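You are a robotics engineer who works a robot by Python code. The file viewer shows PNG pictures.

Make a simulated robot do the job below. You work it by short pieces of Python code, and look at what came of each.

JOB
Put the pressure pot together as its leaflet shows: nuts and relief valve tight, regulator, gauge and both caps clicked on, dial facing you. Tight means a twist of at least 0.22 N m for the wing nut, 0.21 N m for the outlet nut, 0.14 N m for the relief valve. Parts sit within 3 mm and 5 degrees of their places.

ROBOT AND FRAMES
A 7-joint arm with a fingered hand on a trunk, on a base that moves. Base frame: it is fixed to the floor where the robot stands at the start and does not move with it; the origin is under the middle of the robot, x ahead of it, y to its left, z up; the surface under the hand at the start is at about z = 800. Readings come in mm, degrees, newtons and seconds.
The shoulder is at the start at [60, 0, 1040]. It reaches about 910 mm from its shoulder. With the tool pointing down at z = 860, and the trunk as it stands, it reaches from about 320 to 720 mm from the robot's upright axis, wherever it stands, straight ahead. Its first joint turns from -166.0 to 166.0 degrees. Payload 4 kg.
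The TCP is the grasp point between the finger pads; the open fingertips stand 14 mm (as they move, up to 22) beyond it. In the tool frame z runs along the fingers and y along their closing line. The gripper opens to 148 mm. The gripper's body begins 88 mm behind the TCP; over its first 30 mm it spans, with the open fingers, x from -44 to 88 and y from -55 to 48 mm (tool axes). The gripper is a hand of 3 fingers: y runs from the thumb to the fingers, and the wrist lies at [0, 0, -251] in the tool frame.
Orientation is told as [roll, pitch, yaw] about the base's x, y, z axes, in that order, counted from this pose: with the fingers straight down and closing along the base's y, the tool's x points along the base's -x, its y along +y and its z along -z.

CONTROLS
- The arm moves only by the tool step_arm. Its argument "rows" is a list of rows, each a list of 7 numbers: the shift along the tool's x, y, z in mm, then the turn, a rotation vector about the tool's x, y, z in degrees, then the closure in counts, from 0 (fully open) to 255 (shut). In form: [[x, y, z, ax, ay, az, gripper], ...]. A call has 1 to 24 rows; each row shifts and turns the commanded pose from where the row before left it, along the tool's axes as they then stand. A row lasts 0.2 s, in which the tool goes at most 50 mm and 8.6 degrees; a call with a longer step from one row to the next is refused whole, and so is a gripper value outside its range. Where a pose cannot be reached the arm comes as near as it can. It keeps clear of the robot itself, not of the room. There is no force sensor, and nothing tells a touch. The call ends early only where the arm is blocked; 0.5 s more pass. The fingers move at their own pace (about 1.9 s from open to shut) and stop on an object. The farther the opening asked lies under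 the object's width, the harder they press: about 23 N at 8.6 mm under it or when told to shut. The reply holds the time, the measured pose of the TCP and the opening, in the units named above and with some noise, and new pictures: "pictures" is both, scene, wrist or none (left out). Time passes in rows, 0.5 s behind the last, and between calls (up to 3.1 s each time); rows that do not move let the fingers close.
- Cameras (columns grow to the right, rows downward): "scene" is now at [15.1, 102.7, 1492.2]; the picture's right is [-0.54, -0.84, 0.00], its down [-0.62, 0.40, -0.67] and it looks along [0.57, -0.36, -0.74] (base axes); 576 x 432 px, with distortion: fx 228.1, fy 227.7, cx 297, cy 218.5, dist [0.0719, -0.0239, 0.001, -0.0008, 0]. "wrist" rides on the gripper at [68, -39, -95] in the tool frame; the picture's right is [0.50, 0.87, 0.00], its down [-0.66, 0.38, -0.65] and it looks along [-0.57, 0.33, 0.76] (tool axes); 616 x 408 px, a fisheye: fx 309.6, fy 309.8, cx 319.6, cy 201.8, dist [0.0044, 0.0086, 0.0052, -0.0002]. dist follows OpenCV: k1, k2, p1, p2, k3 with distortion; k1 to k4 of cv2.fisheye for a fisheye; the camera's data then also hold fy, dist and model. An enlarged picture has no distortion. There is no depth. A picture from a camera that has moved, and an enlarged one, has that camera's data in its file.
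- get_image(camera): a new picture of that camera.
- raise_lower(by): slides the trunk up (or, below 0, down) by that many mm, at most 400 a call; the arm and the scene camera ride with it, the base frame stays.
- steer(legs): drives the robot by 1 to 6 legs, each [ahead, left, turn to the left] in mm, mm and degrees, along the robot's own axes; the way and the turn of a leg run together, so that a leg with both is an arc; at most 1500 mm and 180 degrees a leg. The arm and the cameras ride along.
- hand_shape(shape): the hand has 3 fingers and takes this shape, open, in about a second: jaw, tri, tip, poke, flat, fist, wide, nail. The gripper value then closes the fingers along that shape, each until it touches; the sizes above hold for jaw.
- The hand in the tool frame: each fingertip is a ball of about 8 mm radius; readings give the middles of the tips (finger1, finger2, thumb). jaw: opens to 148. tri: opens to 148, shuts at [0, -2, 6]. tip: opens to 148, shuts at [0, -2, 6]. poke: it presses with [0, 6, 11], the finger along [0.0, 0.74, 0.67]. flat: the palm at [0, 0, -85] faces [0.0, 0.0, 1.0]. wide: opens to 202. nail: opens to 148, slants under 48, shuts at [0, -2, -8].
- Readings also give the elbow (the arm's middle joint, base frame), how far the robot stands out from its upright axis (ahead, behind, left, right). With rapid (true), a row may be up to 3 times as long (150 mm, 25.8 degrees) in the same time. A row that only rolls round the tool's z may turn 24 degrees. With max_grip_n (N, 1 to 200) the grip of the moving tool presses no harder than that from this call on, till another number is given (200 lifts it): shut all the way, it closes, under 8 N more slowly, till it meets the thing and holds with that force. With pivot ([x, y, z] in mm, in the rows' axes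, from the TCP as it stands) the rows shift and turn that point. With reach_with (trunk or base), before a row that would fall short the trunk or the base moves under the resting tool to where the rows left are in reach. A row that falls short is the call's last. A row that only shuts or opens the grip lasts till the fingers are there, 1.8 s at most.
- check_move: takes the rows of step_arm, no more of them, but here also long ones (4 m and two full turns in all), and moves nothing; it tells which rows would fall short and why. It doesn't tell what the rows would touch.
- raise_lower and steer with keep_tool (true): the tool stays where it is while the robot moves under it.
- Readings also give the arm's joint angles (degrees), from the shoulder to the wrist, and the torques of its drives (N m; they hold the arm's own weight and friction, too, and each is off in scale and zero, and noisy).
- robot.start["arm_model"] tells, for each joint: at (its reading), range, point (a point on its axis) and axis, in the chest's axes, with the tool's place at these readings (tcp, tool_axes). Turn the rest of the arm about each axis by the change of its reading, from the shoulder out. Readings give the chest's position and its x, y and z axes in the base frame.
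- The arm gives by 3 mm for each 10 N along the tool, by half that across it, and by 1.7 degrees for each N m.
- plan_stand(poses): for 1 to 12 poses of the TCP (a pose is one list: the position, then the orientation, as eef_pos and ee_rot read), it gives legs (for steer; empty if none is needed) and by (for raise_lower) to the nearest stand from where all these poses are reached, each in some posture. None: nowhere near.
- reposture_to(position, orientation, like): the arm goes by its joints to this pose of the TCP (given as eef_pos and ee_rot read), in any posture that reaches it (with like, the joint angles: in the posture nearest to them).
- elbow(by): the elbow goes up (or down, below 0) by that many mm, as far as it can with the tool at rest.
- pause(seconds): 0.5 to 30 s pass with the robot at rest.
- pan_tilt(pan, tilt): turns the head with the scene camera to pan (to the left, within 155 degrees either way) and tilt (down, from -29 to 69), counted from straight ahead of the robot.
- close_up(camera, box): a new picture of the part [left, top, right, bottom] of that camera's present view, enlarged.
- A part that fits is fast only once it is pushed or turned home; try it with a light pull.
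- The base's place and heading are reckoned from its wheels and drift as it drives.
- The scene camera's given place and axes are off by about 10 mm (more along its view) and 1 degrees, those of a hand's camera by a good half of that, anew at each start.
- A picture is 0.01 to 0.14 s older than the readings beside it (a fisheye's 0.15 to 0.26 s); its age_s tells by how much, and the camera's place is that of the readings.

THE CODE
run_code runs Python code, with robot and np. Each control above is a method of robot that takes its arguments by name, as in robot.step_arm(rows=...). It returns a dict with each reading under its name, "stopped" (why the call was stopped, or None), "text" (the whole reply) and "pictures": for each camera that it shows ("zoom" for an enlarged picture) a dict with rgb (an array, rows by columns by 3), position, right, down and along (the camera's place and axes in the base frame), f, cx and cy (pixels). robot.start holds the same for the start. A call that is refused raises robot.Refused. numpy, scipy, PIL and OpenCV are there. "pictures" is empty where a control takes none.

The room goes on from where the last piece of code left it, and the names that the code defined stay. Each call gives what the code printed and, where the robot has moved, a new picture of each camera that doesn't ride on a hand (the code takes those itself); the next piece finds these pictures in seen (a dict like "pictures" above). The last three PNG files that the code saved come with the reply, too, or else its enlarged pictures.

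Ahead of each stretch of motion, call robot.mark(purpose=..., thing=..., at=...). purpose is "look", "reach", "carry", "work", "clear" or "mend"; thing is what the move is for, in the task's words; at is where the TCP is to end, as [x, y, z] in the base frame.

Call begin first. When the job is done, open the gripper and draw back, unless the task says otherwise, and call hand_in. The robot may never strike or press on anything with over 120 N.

Request:
begin()

```text
The code runs in /workdir/runs/start0.
clock: 0.0
eef_pos: [339.8, -121.2, 1145.7]
ee_rot: [0.0, 0.0, 0.0]
finger_gap: 148.0
shape: jaw
fingertips: [[71.5, 40.2, 6.3], [-71.8, 40.6, 5.9], [0.3, -82.7, 5.1]]
joint angles: [-53.3, -23.0, -55.5, 102.8, -18.8, 90.6, -90.2]
joint torques: [0.08, 2.08, 2.47, -6.29, -0.06, 0.06, 0.01]
elbow: [16.6, -106.9, 1357.8]
trunk travel left (down, up): [-475.0, 115.0]
robot x, y, heading: [1.3, 3.0, 0.2]
stands out: [423.0, 285.0, 310.0, 261.0]
chest position: [-0.2, 0.1, 1040.0]
chest axes: [[1.0, 0.0, 0.0], [0.0, 1.0, 0.0], [0.0, 0.0, 1.0]]
head pan, tilt: [-32.7, 47.6]
at 0 s; pictures: scene
```

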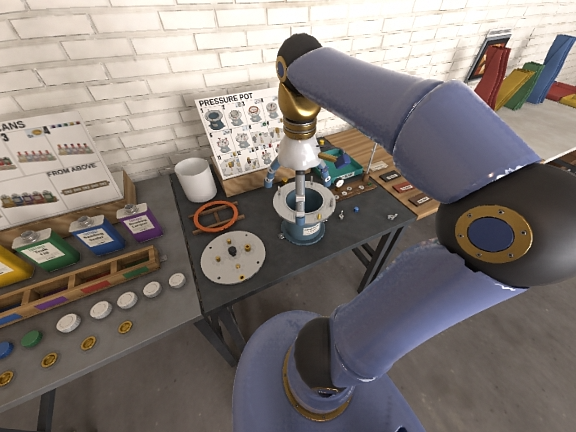

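```python
import json
print(robot.start.keys())
print(robot.start['arm_model'])
print({k:(v if k!='rgb' else v.shape) for k,v in robot.start['pictures']['scene'].items()})
r=robot.close_up(camera='scene', box=[190,85,300,185])
r=robot.close_up(camera='scene', box=[180,150,340,290])
r=robot.close_up(camera='scene', box=[310,130,440,240])
print(r['text'])
```

```text
dict_keys(['stopped', 'text', 'clock', 'eef_pos', 'ee_rot', 'finger_gap', 'shape', 'fingertips', 'joint angles', 'joint torques', 'elbow', 'trunk travel left (down, up)', 'robot x, y, heading', 'stands out', 'chest position', 'chest axes', 'head pan, tilt', 'pictures', 'arm_model'])
{'at': [-53.33, -23.01, -55.52, 102.84, -18.79, 90.64, -90.15], 'range': [[-164.0, 164.0], [-84.0, 118.0], [-147.0, 147.0], [2.0, 147.0], [-164.0, 164.0], [-115.0, 115.0], [-172.0, 172.0]], 'point': [[60.0, 0.0, -161.7], [60.0, 0.0, 0.2], [36.4, -31.7, 93.1], [17.0, -108.3, 318.1], [120.0, -120.3, 353.8], [339.9, -120.9, 356.3], [339.9, -120.9, 286.3]], 'axis': [[0.0, 0.0, -1.0], [-0.8021, 0.5972, 0.0], [-0.2334, -0.3135, 0.9205], [-0.001, 0.9467, 0.3222], [0.9999, -0.0028, 0.0111], [0.0028, 1.0, 0.0001], [0.0, 0.0001, -1.0]], 'slides': [False, False, False, False, False, False, False], 'tcp': [339.9, -120.9, 105.6], 'tool_axes': [[-1.0, 0.0001, 0.0], [0.0001, 1.0, 0.0001], [0.0, 0.0001, -1.0]]}
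{'position': array([  15.1,  102.7, 1492.2]), 'right': array([-0.5399, -0.8417,  0.    ]), 'down': array([-0.6219,  0.3989, -0.6739]), 'along': array([ 0.5673, -0.3639, -0.7388]), 'f': 228.1, 'cx': 297.0, 'cy': 218.5, 'fy': 227.7, 'dist': array([ 0.0719, -0.0239,  0.001 , -0.0008,  0.    ]), 'model': 'radial', 'age_s': 0.019, 'rgb': (432, 576, 3)}
3.98 times; it has an f, cx and cy of its own
at 0 s; pictures: 002_zoom.png, 003_zoom.png, 004_zoom.png
```

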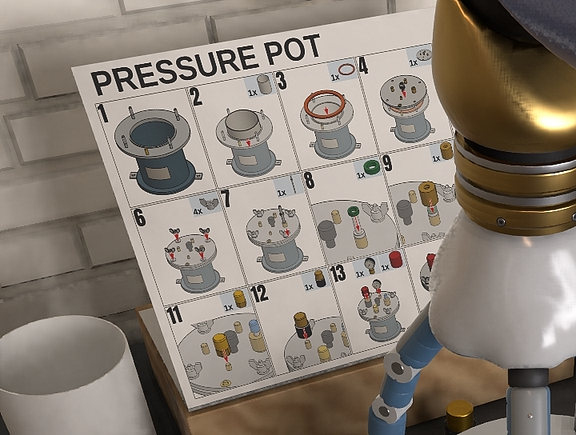

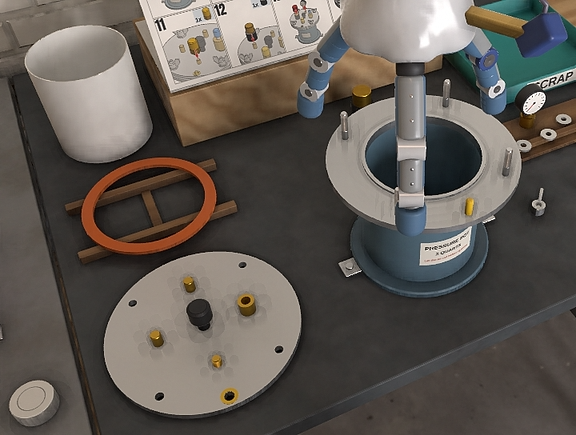

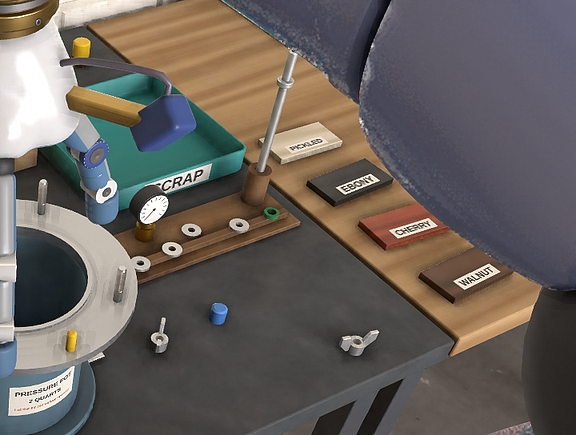

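```python
from PIL import Image
import cv2
def save(p,name,s=1):
    im=Image.fromarray(p['rgb'])
    if s!=1: im=im.resize((int(im.width*s),int(im.height*s)),Image.LANCZOS)
    im.save(name)
r=robot.get_image(camera='wrist')
print({k:(v if k!='rgb' else v.shape) for k,v in r['pictures']['wrist'].items()})
W0=r['pictures']['wrist']
save(W0,'w.png',2)
r=robot.close_up(camera='scene', box=[195,90,291,162]);print(r['text']);save(r['pictures']['zoom'],'a.png',2)
print({k:(v if k!='rgb' else v.shape) for k,v in r['pictures']['zoom'].items()})
r=robot.close_up(camera='scene', box=[205,118,301,190]);save(r['pictures']['zoom'],'b.png',2)
```

```text
{'position': array([ 270.5, -160.1, 1241.8]), 'right': array([-5.018e-01,  8.650e-01, -6.000e-04]), 'down': array([0.6539, 0.3799, 0.6544]), 'along': array([ 0.5662,  0.328 , -0.7562]), 'f': 309.6, 'cx': 319.6, 'cy': 201.8, 'fy': 309.8, 'dist': array([ 0.0044,  0.0086,  0.0052, -0.0002]), 'model': 'fisheye', 'age_s': 0.235, 'rgb': (408, 616, 3)}
6.10 times; it has an f, cx and cy of its own
{'position': array([  15.1,  102.7, 1492.2]), 'right': array([-0.5399, -0.8417,  0.    ]), 'down': array([-0.6219,  0.3989, -0.6739]), 'along': array([ 0.5673, -0.3639, -0.7388]), 'f': 1392.2, 'cx': 611.6, 'cy': 773.2, 'age_s': 0.019, 'rgb': (435, 576, 3)}
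at 0 s; pictures: w.png, a.png, b.png
```

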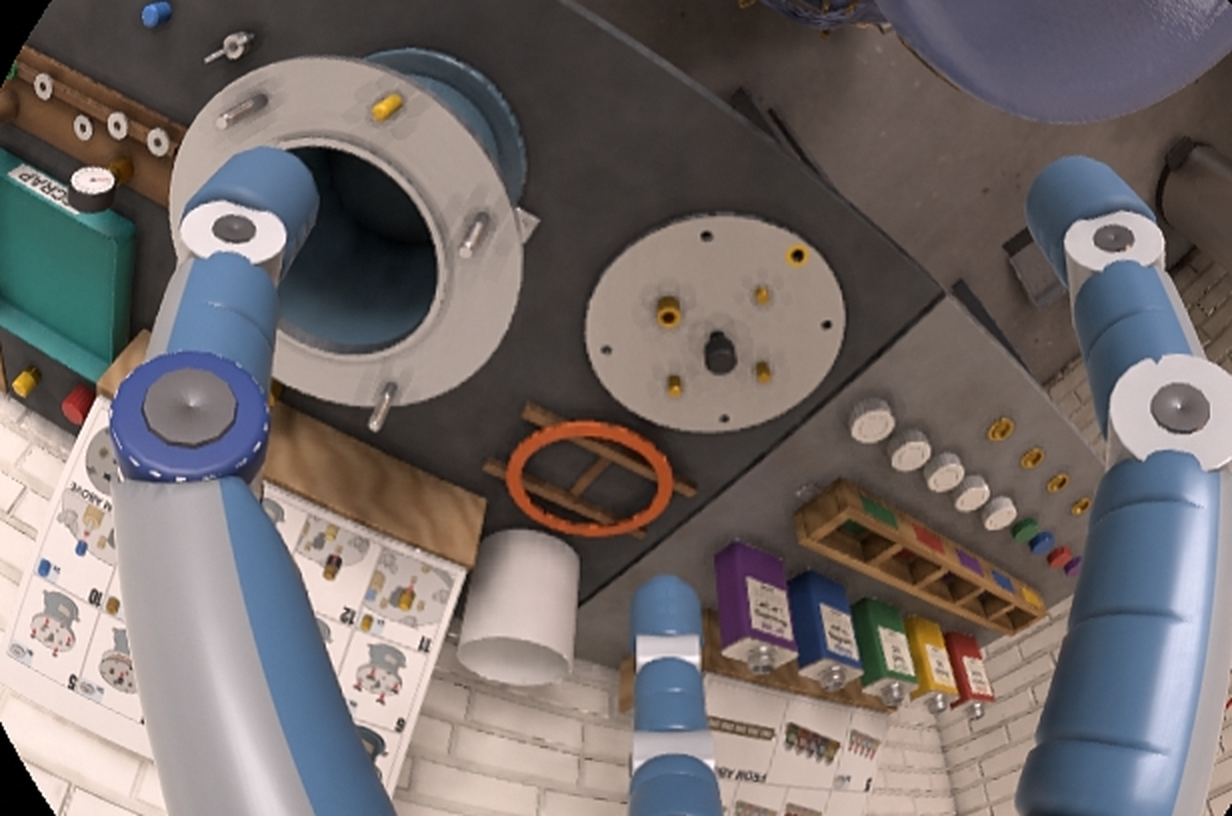

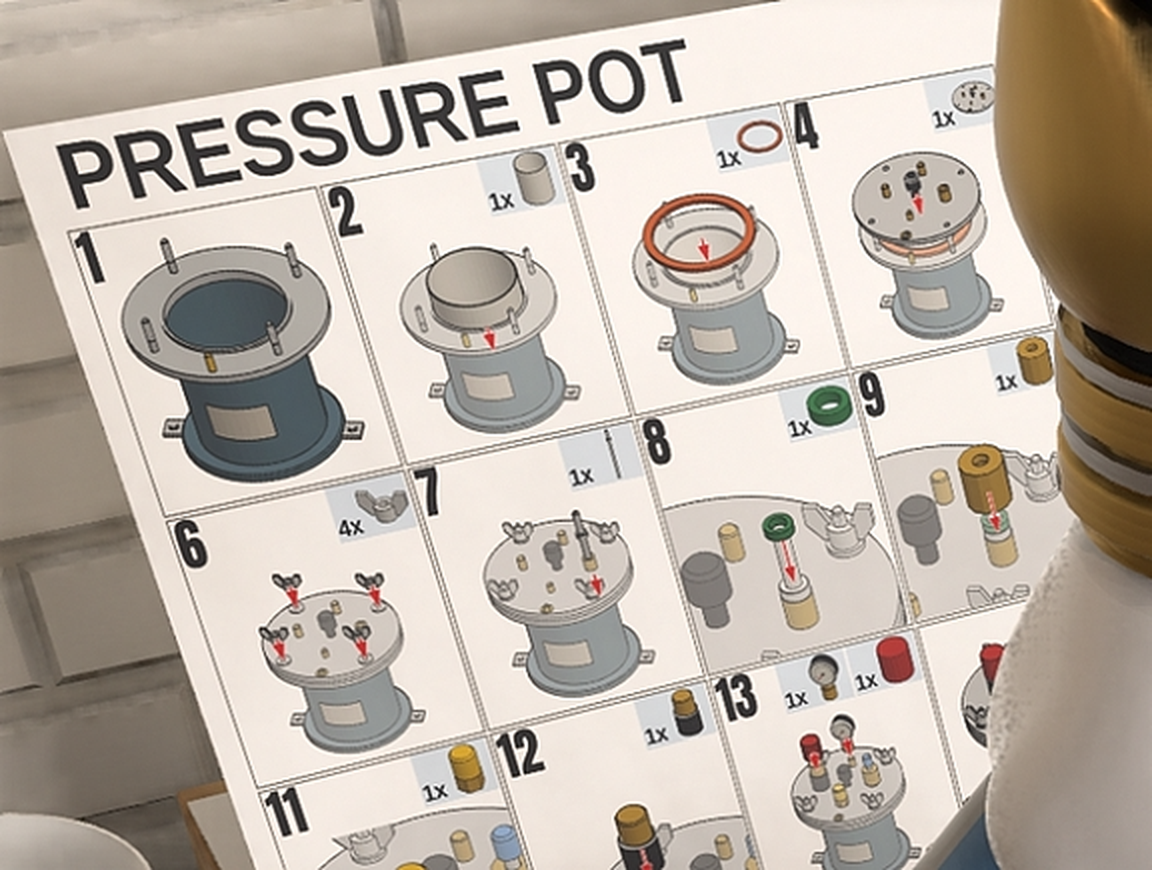

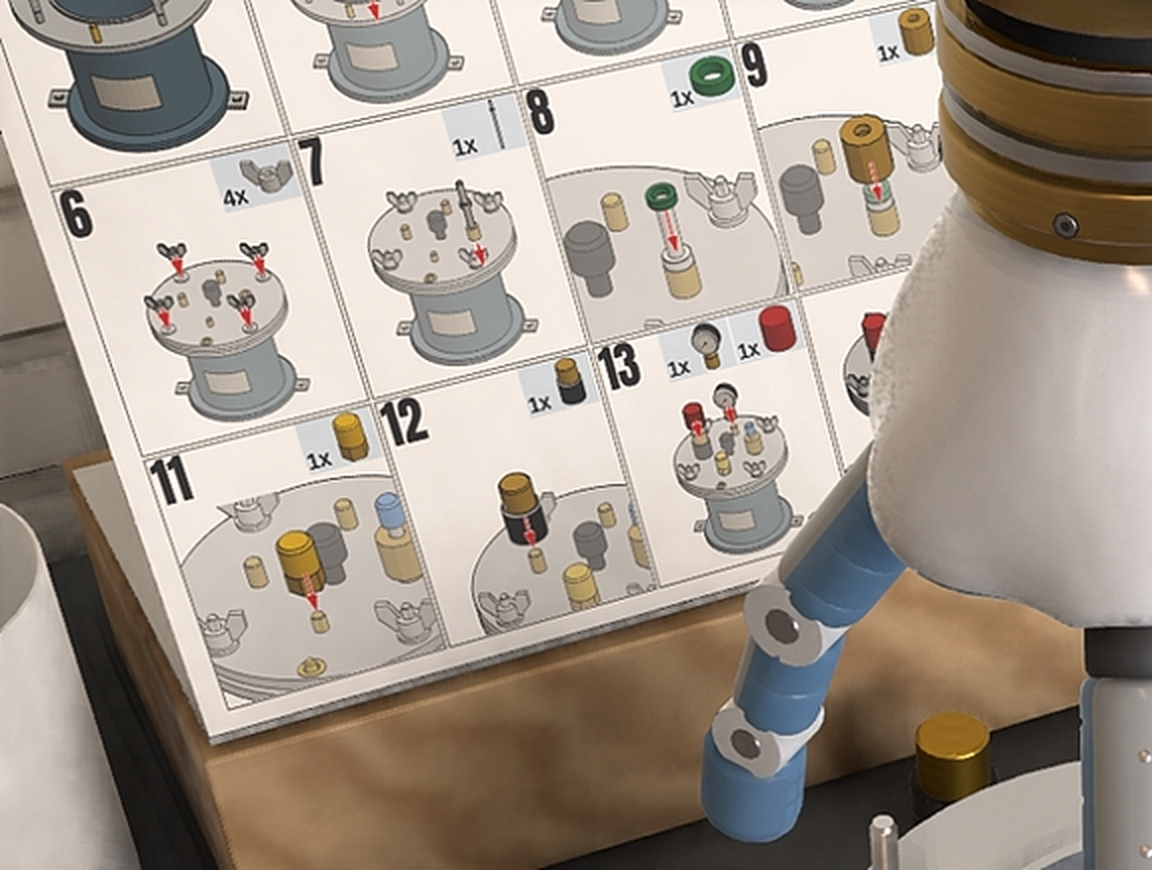

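```python
def zoom(cam,box,name,s=2,rot=0):
    r=robot.close_up(camera=cam, box=[int(b) for b in box]); p=r['pictures']['zoom']
    im=Image.fromarray(p['rgb']); im=im.resize((int(im.width*s),int(im.height*s)),Image.LANCZOS)
    if rot: im=im.rotate(rot,expand=True)
    im.save(name); return p
p=zoom('wrist',[0,170,120,380],'a.png',2,180);print({k:(v if k!='rgb' else v.shape) for k,v in p.items()})
p=zoom('wrist',[0,0,160,120],'b.png',2)
p=zoom('wrist',[280,90,440,230],'c.png',2)
```

```text
{'position': array([ 270.5, -160.1, 1241.8]), 'right': array([-5.018e-01,  8.650e-01, -6.000e-04]), 'down': array([0.6539, 0.3799, 0.6544]), 'along': array([ 0.5662,  0.328 , -0.7562]), 'f': 267.3, 'cx': 573.0, 'cy': 42.7, 'age_s': 0.235, 'rgb': (616, 616, 3)}
at 0 s; pictures: a.png, b.png, c.png
```

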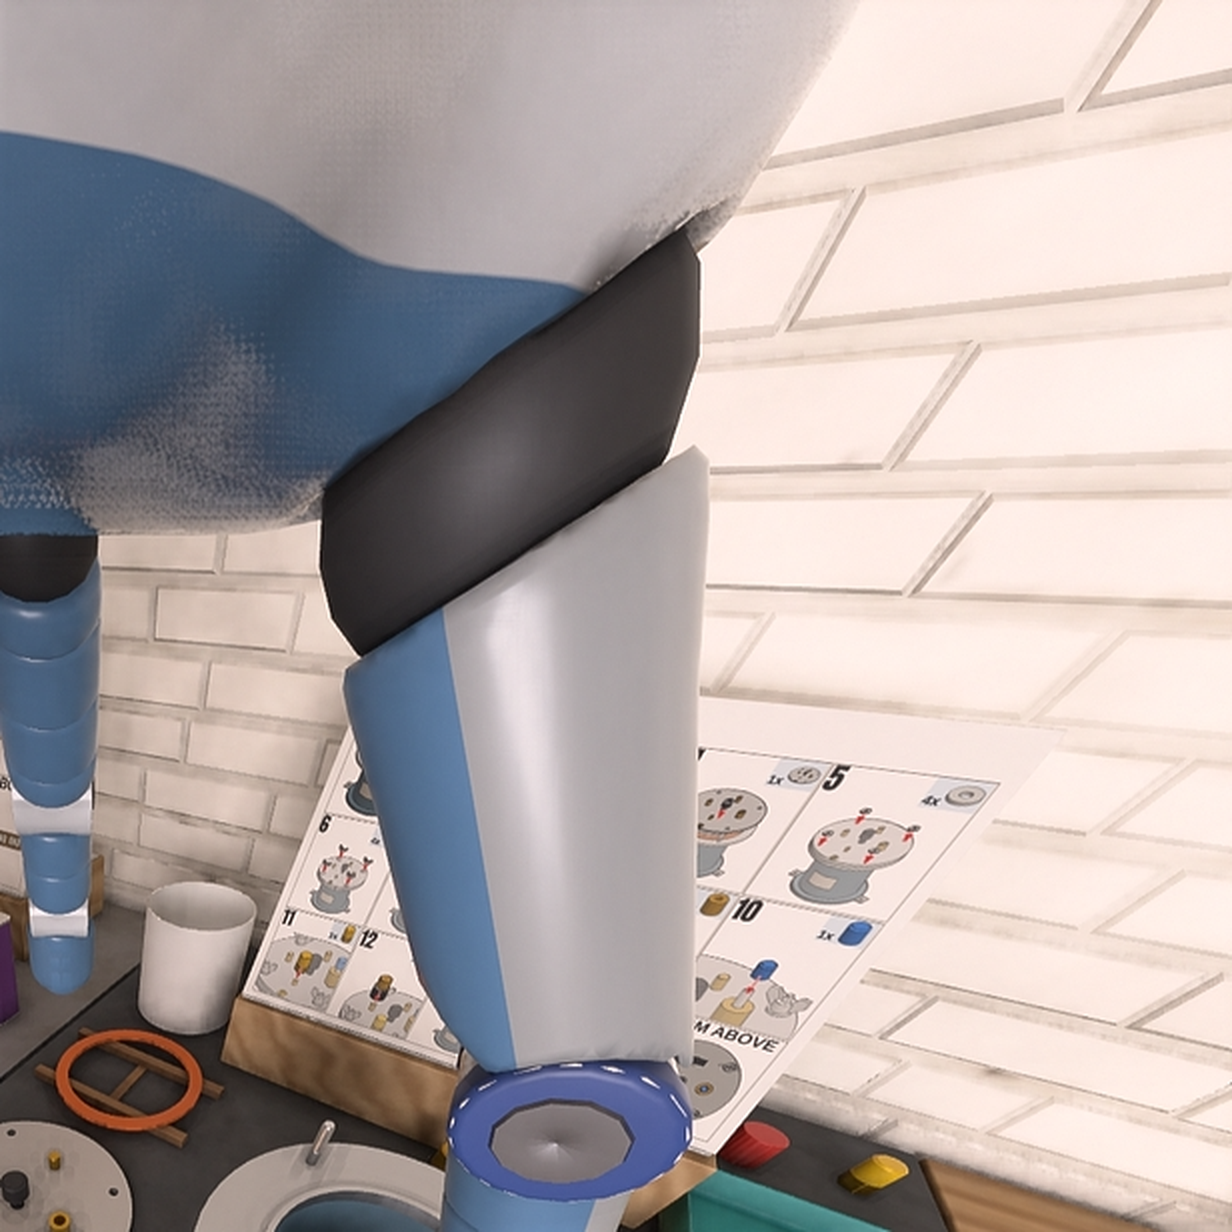

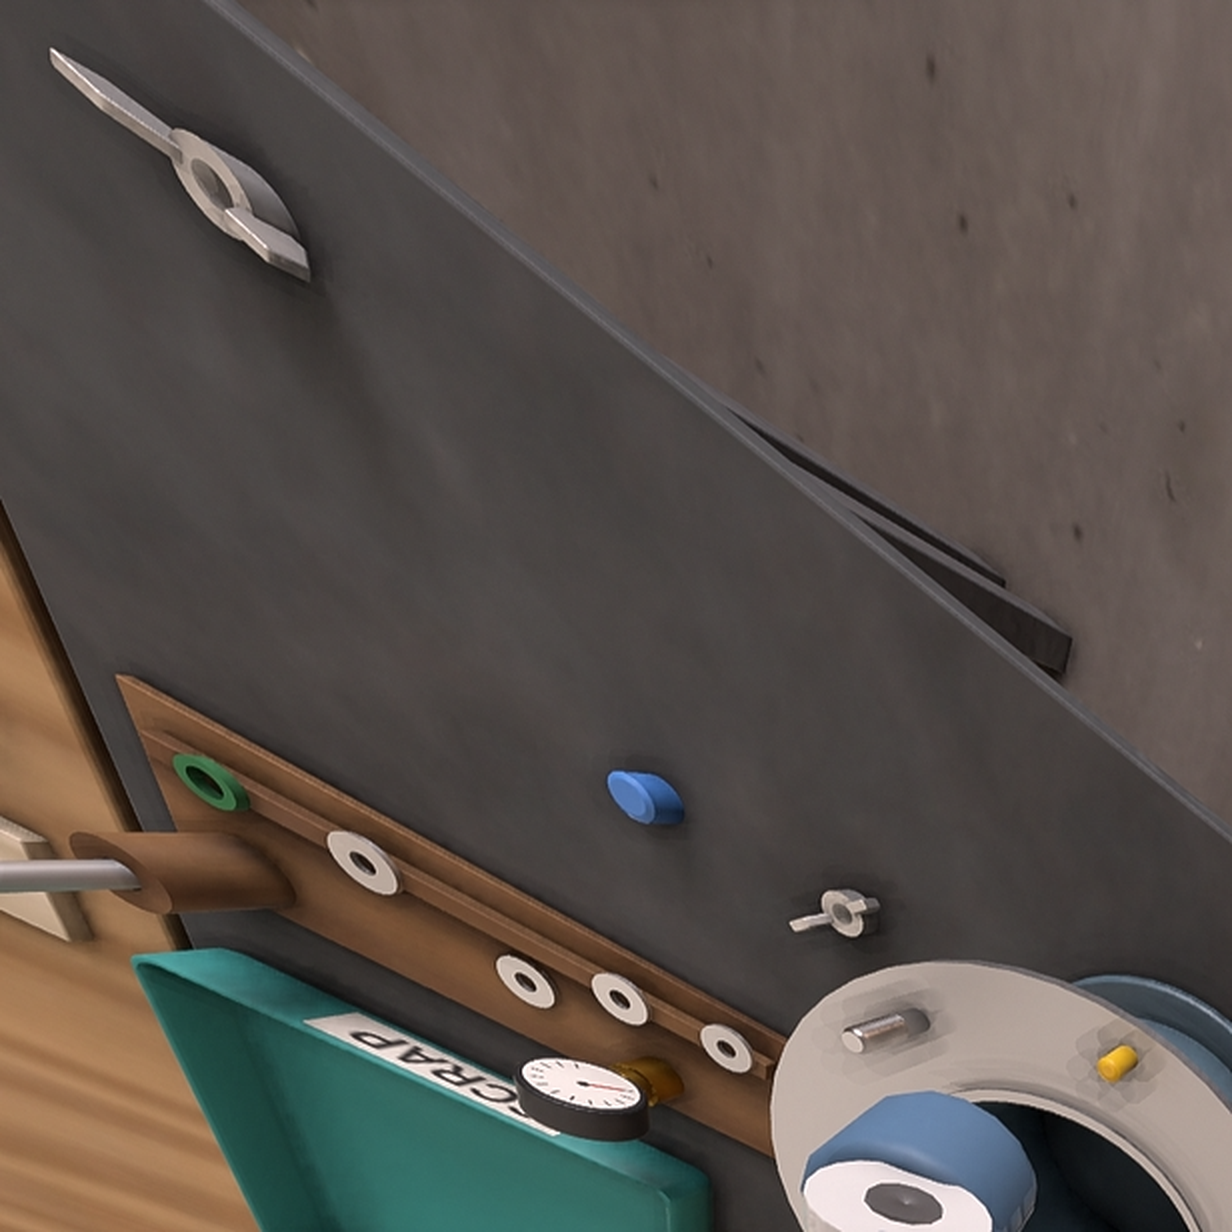

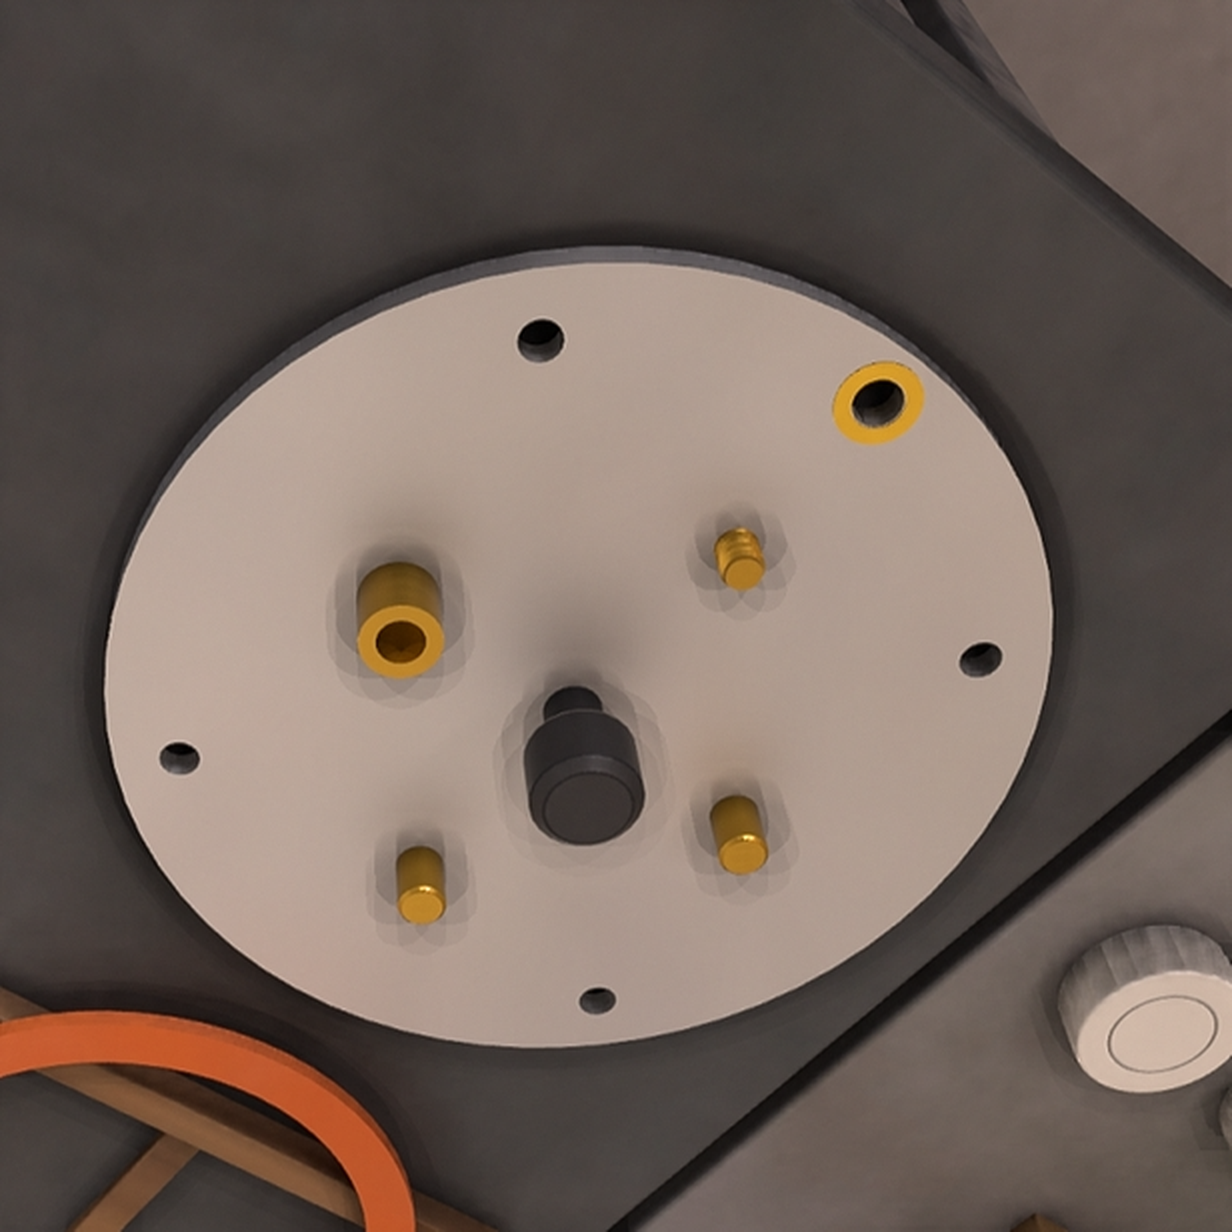

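```python
lib = r'''
import numpy as np, cv2, pickle, os
from PIL import Image, ImageDraw
from scipy.spatial.transform import Rotation as Rot
from scipy.optimize import least_squares
from scipy import ndimage as ndi
np.set_printoptions(precision=2,suppress=True,linewidth=160)
R0=np.diag([-1.,1,-1])
def Rof(rpy): return Rot.from_euler('xyz',rpy,degrees=True).as_matrix()@R0
def rpyof(R): return Rot.from_matrix(R@R0.T).as_euler('xyz',degrees=True)
def camR(p):
    M=np.array([p['right'],p['down'],p['along']]).T
    U,S,V=np.linalg.svd(M); return U@V
def pix2cam(p,uv):
    uv=np.atleast_2d(np.array(uv,float))
    K=np.array([[p['f'],0,p['cx']],[0,p.get('fy',p['f']),p['cy']],[0,0,1]])
    m=p.get('model')
    if m=='fisheye':
        x=(uv[:,0]-p['cx'])/p['f']; y=(uv[:,1]-p['cy'])/p['fy']; td=np.hypot(x,y); t=td.copy(); k=p['dist']
        for i in range(20): t=td/(1+k[0]*t**2+k[1]*t**4+k[2]*t**6+k[3]*t**8)
        s=np.sin(t)/np.maximum(td,1e-12); d=np.c_[x*s,y*s,np.cos(t)]
    elif m=='radial':
        n=cv2.undistortPoints(uv[:,None],K,np.array(p['dist']))[:,0]; d=np.c_[n,np.ones(len(n))]
    else:
        d=np.c_[(uv[:,0]-p['cx'])/p['f'],(uv[:,1]-p['cy'])/p['f'],np.ones(len(uv))]
    return d/np.linalg.norm(d,axis=1)[:,None]
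def cam2pix(p,c):
    c=np.atleast_2d(c); m=p.get('model')
    if m=='fisheye':
        r=np.hypot(c[:,0],c[:,1]); t=np.arctan2(r,c[:,2]); k=p['dist']
        td=t*(1+k[0]*t**2+k[1]*t**4+k[2]*t**6+k[3]*t**8); s=td/np.maximum(r,1e-12)
        return np.c_[c[:,0]*s*p['f']+p['cx'],c[:,1]*s*p['fy']+p['cy']]
    x=c[:,0]/c[:,2]; y=c[:,1]/c[:,2]
    if m=='radial':
        k1,k2,p1,p2,k3=p['dist']; r2=x*x+y*y; s=1+k1*r2+k2*r2*r2+k3*r2**3
        x,y=x*s+2*p1*x*y+p2*(r2+2*x*x), y*s+p1*(r2+2*y*y)+2*p2*x*y
        return np.c_[x*p['f']+p['cx'],y*p['fy']+p['cy']]
    return np.c_[x*p['f']+p['cx'],y*p['f']+p['cy']]
'''
open('lib.py','w').write(lib); exec(lib)
rs=[robot.get_image(camera='wrist') for i in range(8)]
for r in rs: print(r['eef_pos'],r['ee_rot'],r['pictures']['wrist']['position'],r['pictures']['wrist']['along']*100,r['joint angles'],r['joint torques'],r['clock'])
print(r['text']); print(r.keys())
```

```text
Traceback (most recent call last):
  File "code4", line 43, in <module>
    for r in rs: print(r['eef_pos'],r['ee_rot'],r['pictures']['wrist']['position'],r['pictures']['wrist']['along']*100,r['joint angles'],r['joint torques'],r['clock'])
                       ~^^^^^^^^^^^
KeyError: 'eef_pos'
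at 0 s; pictures: none, as the robot has not moved
```

```python
for r in rs: print(r['pictures']['wrist']['position'],r['pictures']['wrist']['along']*100)
print(r['text']); print(r.keys())
import time
t=time.time()
for box in ([200,200,260,240],[200,200,296,272],[200,200,302,268],[200,200,230,220],[0,0,616,408],[250,150,400,250]):
    r=robot.close_up(camera='wrist',box=box); p=r['pictures']['zoom']; print(box,r['text'],p['rgb'].shape,p['f'],p['cx'],p['cy'])
print(time.time()-t)
for box in ([200,200,296,272],[200,200,248,236]):
    r=robot.close_up(camera='scene',box=box); p=r['pictures']['zoom']; print(box,r['text'],p['rgb'].shape,p['f'],p['cx'],p['cy'])
print(time.time()-t)
```

```text
[ 270.5 -160.1 1241.8] [ 56.62  32.8  -75.62]
[ 270.5 -160.1 1241.8] [ 56.62  32.8  -75.62]
[ 270.5 -160.1 1241.8] [ 56.62  32.8  -75.62]
[ 270.5 -160.1 1241.8] [ 56.62  32.8  -75.62]
[ 270.5 -160.1 1241.8] [ 56.62  32.8  -75.62]
[ 270.5 -160.1 1241.8] [ 56.62  32.8  -75.62]
[ 270.5 -160.1 1241.8] [ 56.62  32.8  -75.62]
[ 270.5 -160.1 1241.8] [ 56.62  32.8  -75.62]
taken
dict_keys(['stopped', 'text', 'taken', 'pictures'])
[200, 200, 260, 240] 7.42 times; it has an f, cx and cy of its own (616, 616, 3) 2297.9 1000.8 165.1
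[200, 200, 296, 272] 5.90 times; it has an f, cx and cy of its own (616, 616, 3) 1826.2 755.3 92.0
[200, 200, 302, 268] 5.59 times; it has an f, cx and cy of its own (616, 616, 3) 1729.9 714.0 115.8
[200, 200, 230, 220] 7.42 times; it has an f, cx and cy of its own (616, 616, 3) 2297.9 1117.3 244.2
[0, 0, 616, 408] 0.46 times; it has an f, cx and cy of its own (616, 616, 3) 143.6 307.8 307.8
[250, 150, 400, 250] 3.99 times; it has an f, cx and cy of its own (616, 616, 3) 1235.5 284.7 315.3
10.8972647190094
[200, 200, 296, 272] 6.06 times; it has an f, cx and cy of its own (435, 576, 3) 1381.4 580.7 112.0
[200, 200, 248, 236] 12.10 times; it has an f, cx and cy of its own (435, 576, 3) 2759.7 1162.1 223.8
13.156745672225952
at 0 s; pictures: 024_zoom.png, 025_zoom.png, 026_zoom.png
```

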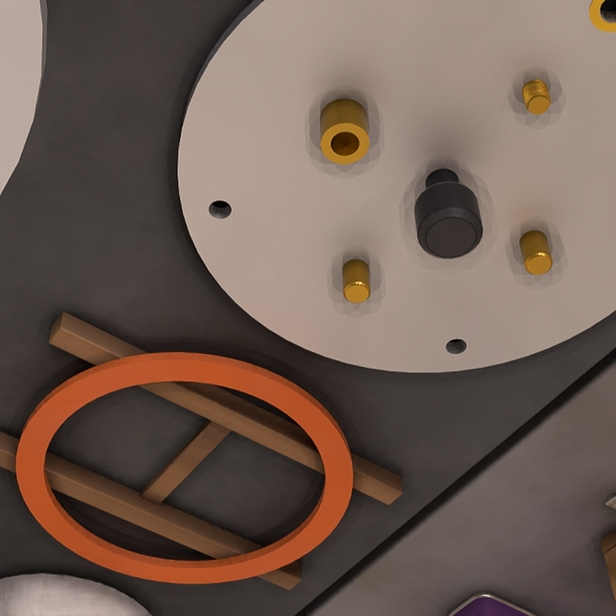

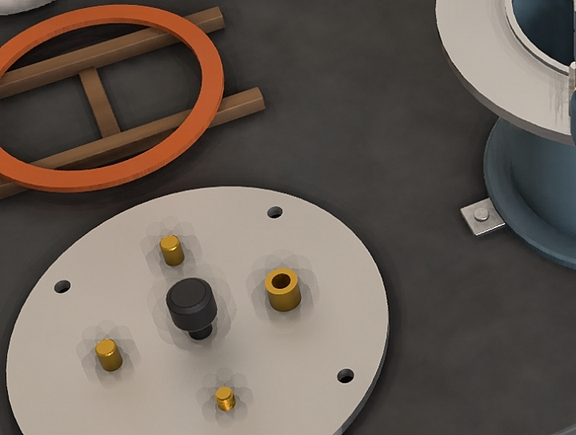

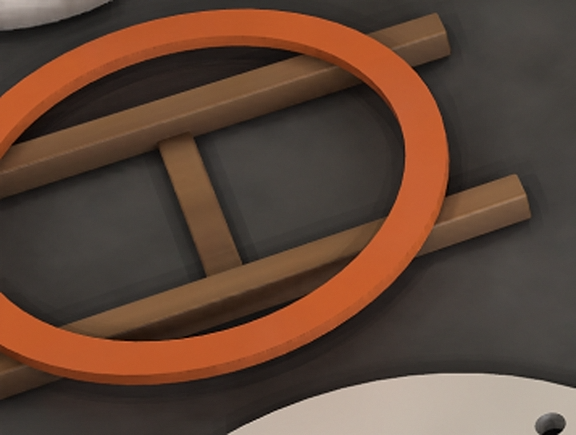

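```python
lib2 = r'''
DB=[]            # all pictures
ST={'r':robot.start,'n':0}   # last readings, pose counter
CAL={'wrist':np.zeros(6),'scene':np.zeros(6)}   # camera-frame corrections: rotvec(deg), shift(mm)
BASE={}
def pose(p,cal=None):
    c=(cal or CAL)[p['cam']]; R=camR(p)
    return np.array(p['position'])+R@c[3:], R@Rot.from_rotvec(np.radians(c[:3])).as_matrix()
def proj(p,X,cal=None):
    o,R=pose(p,cal); return cam2pix(p,(np.atleast_2d(np.array(X,float))-o)@R)
def rays(p,uv,cal=None):
    o,R=pose(p,cal); return o,pix2cam(p,uv)@R.T
def onz(p,uv,z):
    o,d=rays(p,uv); return o+d*((z-o[2])/d[:,2])[:,None]
def tri(obs):
    A=np.zeros((3,3));b=np.zeros(3);L=[]
    for p,uv in obs:
        if isinstance(p,int): p=DB[p]
        o,d=rays(p,uv); d=d[0]; M=np.eye(3)-np.outer(d,d); A+=M;b+=M@o;L.append((o,M))
    X=np.linalg.solve(A,b); return X,[round(float(np.linalg.norm(M@(X-o))),2) for o,M in L]
def add(p,cam):
    p=dict(p); p['cam']=cam; p['id']=len(DB); p['n']=ST['n']; p['eef']=np.array(ST['r']['eef_pos']); p['rot']=np.array(ST['r']['ee_rot']); p['tips']=np.array(ST['r']['fingertips']); DB.append(p); return p
def full(cam):
    p=add(robot.get_image(camera=cam)['pictures'][cam],cam); BASE[cam]=p; return p
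def base(cam):
    if cam not in BASE or BASE[cam]['n']!=ST['n']: full(cam)
    return BASE[cam]
def zbox(cam,box):
    base(cam); return add(robot.close_up(camera=cam,box=[int(round(b)) for b in box])['pictures']['zoom'],cam)
def shot(cam,X,rad):
    b=base(cam); uv=proj(b,X)[0]; o,_=pose(b); h=max(rad*b['f']/np.linalg.norm(np.array(X)-o),20)
    H,W=b['rgb'].shape[:2]; hx=h*(4/3 if cam=='scene' else 1)
    box=[max(uv[0]-hx,0),max(uv[1]-h,0),min(uv[0]+hx,W),min(uv[1]+h,H)]
    return zbox(cam,box)
def circ(c,r,n=90,a0=0,a1=360):
    a=np.radians(np.linspace(a0,a1,n)); return np.c_[c[0]+r*np.cos(a),c[1]+r*np.sin(a),np.full(n,c[2])]
def render(p,s=2,curves=(),pts=(),crop=None,grid=True,gain=1):
    if isinstance(p,int): p=DB[p]
    rgb=p['rgb']; x0=y0=0
    if crop is not None:
        x0,y0,x1,y1=[int(c) for c in crop]; x0=max(x0,0);y0=max(y0,0); rgb=rgb[y0:y1,x0:x1]
    if gain!=1: rgb=(255*(rgb/255.)**(1/gain)).astype(np.uint8)
    im=cv2.resize(rgb,None,fx=s,fy=s,interpolation=cv2.INTER_CUBIC)
    f=lambda uv:((np.array(uv)-[x0,y0]+.5)*s-.5)
    for c in curves:
        uv=f(proj(p,c)); 
        if np.abs(uv).max()<2e4: cv2.polylines(im,[(uv*16).astype(np.int32)],False,(0,255,0),1,cv2.LINE_AA,4)
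    for q in pts:
        q=np.array(q,float); uv=f(proj(p,q)[0] if len(q)==3 else q)
        if np.abs(uv).max()<2e4: cv2.drawMarker(im,tuple(int(round(v)) for v in uv),(255,0,255),cv2.MARKER_CROSS,9,1)
    if grid:
        st=50 if s<3.5 else 20
        for x in range((x0//st+1)*st,x0+rgb.shape[1],st):
            u=int(f([x,0])[0]); cv2.line(im,(u,0),(u,8),(0,255,255),1); cv2.putText(im,str(x),(u-12,20),0,.4,(0,255,255),1)
        for y in range((y0//st+1)*st,y0+rgb.shape[0],st):
            v=int(f([0,y])[1]); cv2.line(im,(0,v),(8,v),(0,255,255),1); cv2.putText(im,str(y),(10,v+4),0,.4,(0,255,255),1)
    cv2.putText(im,'#%d'%p['id'],(im.shape[1]-60,im.shape[0]-8),0,.55,(255,255,0),2)
    return im
def show(p,name='a.png',**k): Image.fromarray(render(p,**k)).save(name)
def mont(ims,name='a.png',cols=2):
    h=max(i.shape[0] for i in ims); w=max(i.shape[1] for i in ims); rows=-(-len(ims)//cols)
    M=np.zeros((rows*h,cols*w,3),np.uint8)
    for k,i in enumerate(ims): M[k//cols*h:k//cols*h+i.shape[0],k%cols*w:k%cols*w+i.shape[1]]=i
    Image.fromarray(M).save(name)
def ortho(p,c,half,px=600,curves=(),step=None,gain=1):
    # plan view on the plane z=c[2]; up = +x, left = +y
    if isinstance(p,int): p=DB[p]
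    t=np.linspace(half,-half,px); Y,X=np.meshgrid(c[1]+t,c[0]+t)
    uv=proj(p,np.c_[X.ravel(),Y.ravel(),np.full(X.size,c[2])]).astype(np.float32).reshape(px,px,2)
    im=cv2.remap(p['rgb'],uv[...,0],uv[...,1],cv2.INTER_CUBIC)
    if gain!=1: im=(255*(im/255.)**(1/gain)).astype(np.uint8)
    k=(px-1)/2/half; g=lambda Q:np.c_[(c[1]+half-Q[:,1])*k,(c[0]+half-Q[:,0])*k]
    for cu in curves: cv2.polylines(im,[(g(cu)*16).astype(np.int32)],False,(0,255,0),1,cv2.LINE_AA,4)
    step=step or (50 if half>130 else 20 if half>55 else 10 if half>22 else 5)
    for x in np.arange(np.ceil((c[0]-half)/step)*step,c[0]+half,step):
        v=int(round((c[0]+half-x)*k)); cv2.putText(im,'%d'%x,(2,v+4),0,.4,(0,255,255),1)
        for y in np.arange(np.ceil((c[1]-half)/step)*step,c[1]+half,step):
            u=int(round((c[1]+half-y)*k)); cv2.drawMarker(im,(u,v),(0,255,255),cv2.MARKER_CROSS,5,1)
    for y in np.arange(np.ceil((c[1]-half)/step)*step,c[1]+half,step):
        u=int(round((c[1]+half-y)*k)); cv2.putText(im,'%d'%y,(u-14,12),0,.4,(0,255,255),1)
    cv2.putText(im,'#%d z%.0f'%(p['id'],c[2]),(px-120,px-8),0,.5,(255,255,0),2)
    return im
'''
open('lib2.py','w').write(lib2); exec(lib2)
s0=full('scene'); w0=full('wrist')
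print(onz(s0,[[233,256],[215,217],[197,195],[305,230],[392,217],[357,209]],800))
print(onz(w0,[[358,160],[295,239],[262,290],[77,8]],800))
mont([ortho(s0,[450,-100,800],450,px=800),ortho(w0,[450,-100,800],450,px=800)])
```

```text
[[ 517.39   50.1   800.  ]
 [ 734.94   39.73  800.  ]
 [ 907.74   60.69  800.  ]
 [ 478.1  -231.6   800.  ]
 [ 343.99 -569.85  800.  ]
 [ 455.01 -482.55  800.  ]]
[[ 486.85   40.87  800.  ]
 [ 717.77   38.73  800.  ]
 [ 943.62   54.44  800.  ]
 [ 445.16 -498.45  800.  ]]
at 0 s; pictures: a.png
```

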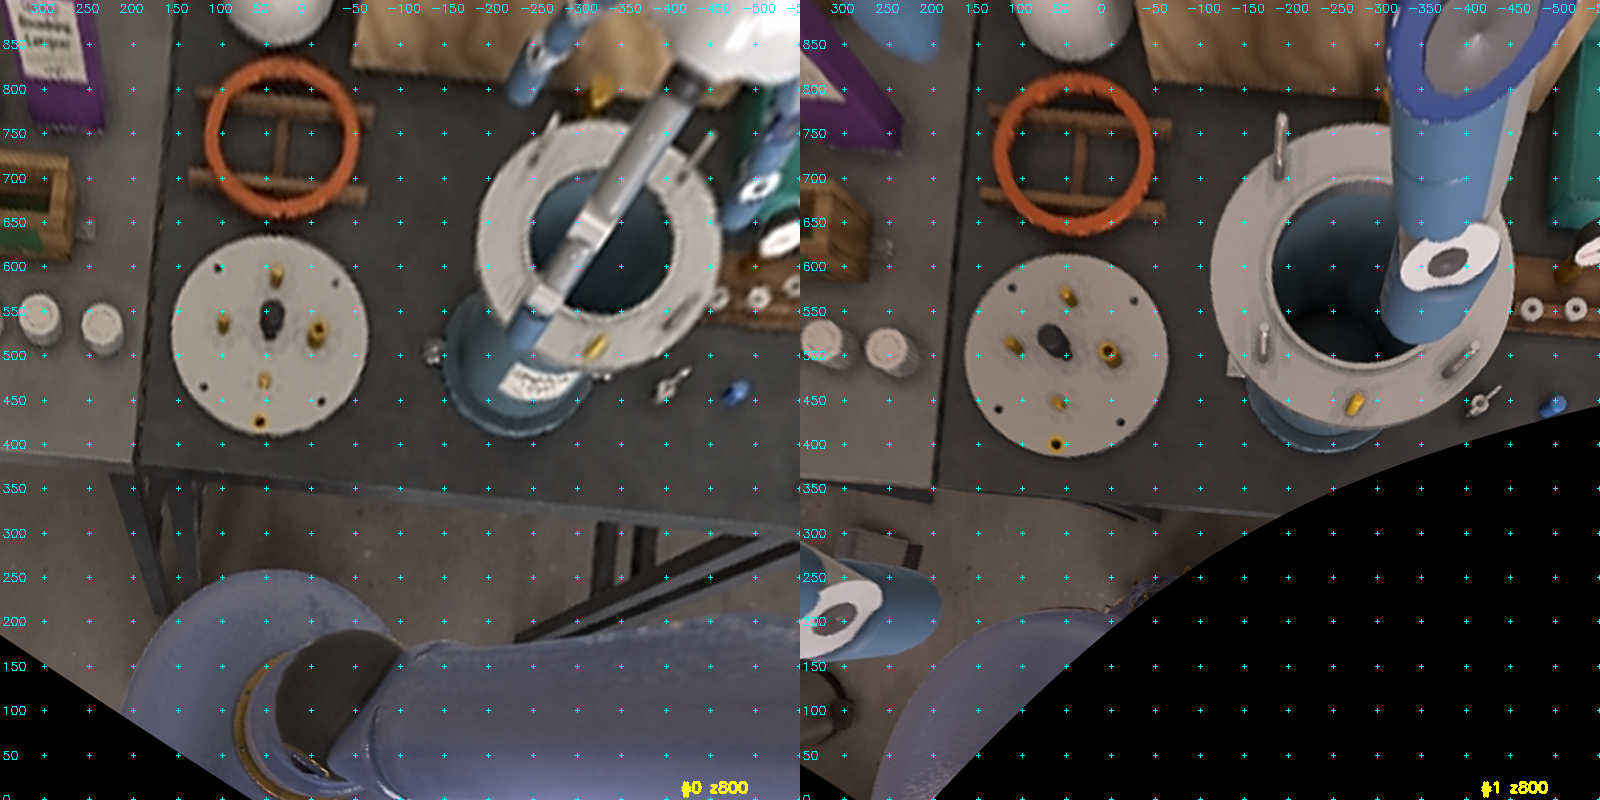

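```python
a=shot('scene',[520,45,805],125); b=shot('wrist',[500,45,805],125)
mont([render(a,s=1.5),render(b,s=1.5)],'a.png')
a=shot('scene',[480,-230,920],125); b=shot('wrist',[470,-230,930],135)
mont([render(a,s=1.5),render(b,s=1.5)],'b.png')
a=shot('scene',[860,45,860],125); b=shot('wrist',[860,45,860],125)
mont([render(a,s=1.5),render(b,s=1.5)],'c.png')
```

```text
at 0 s; pictures: a.png, b.png, c.png
```

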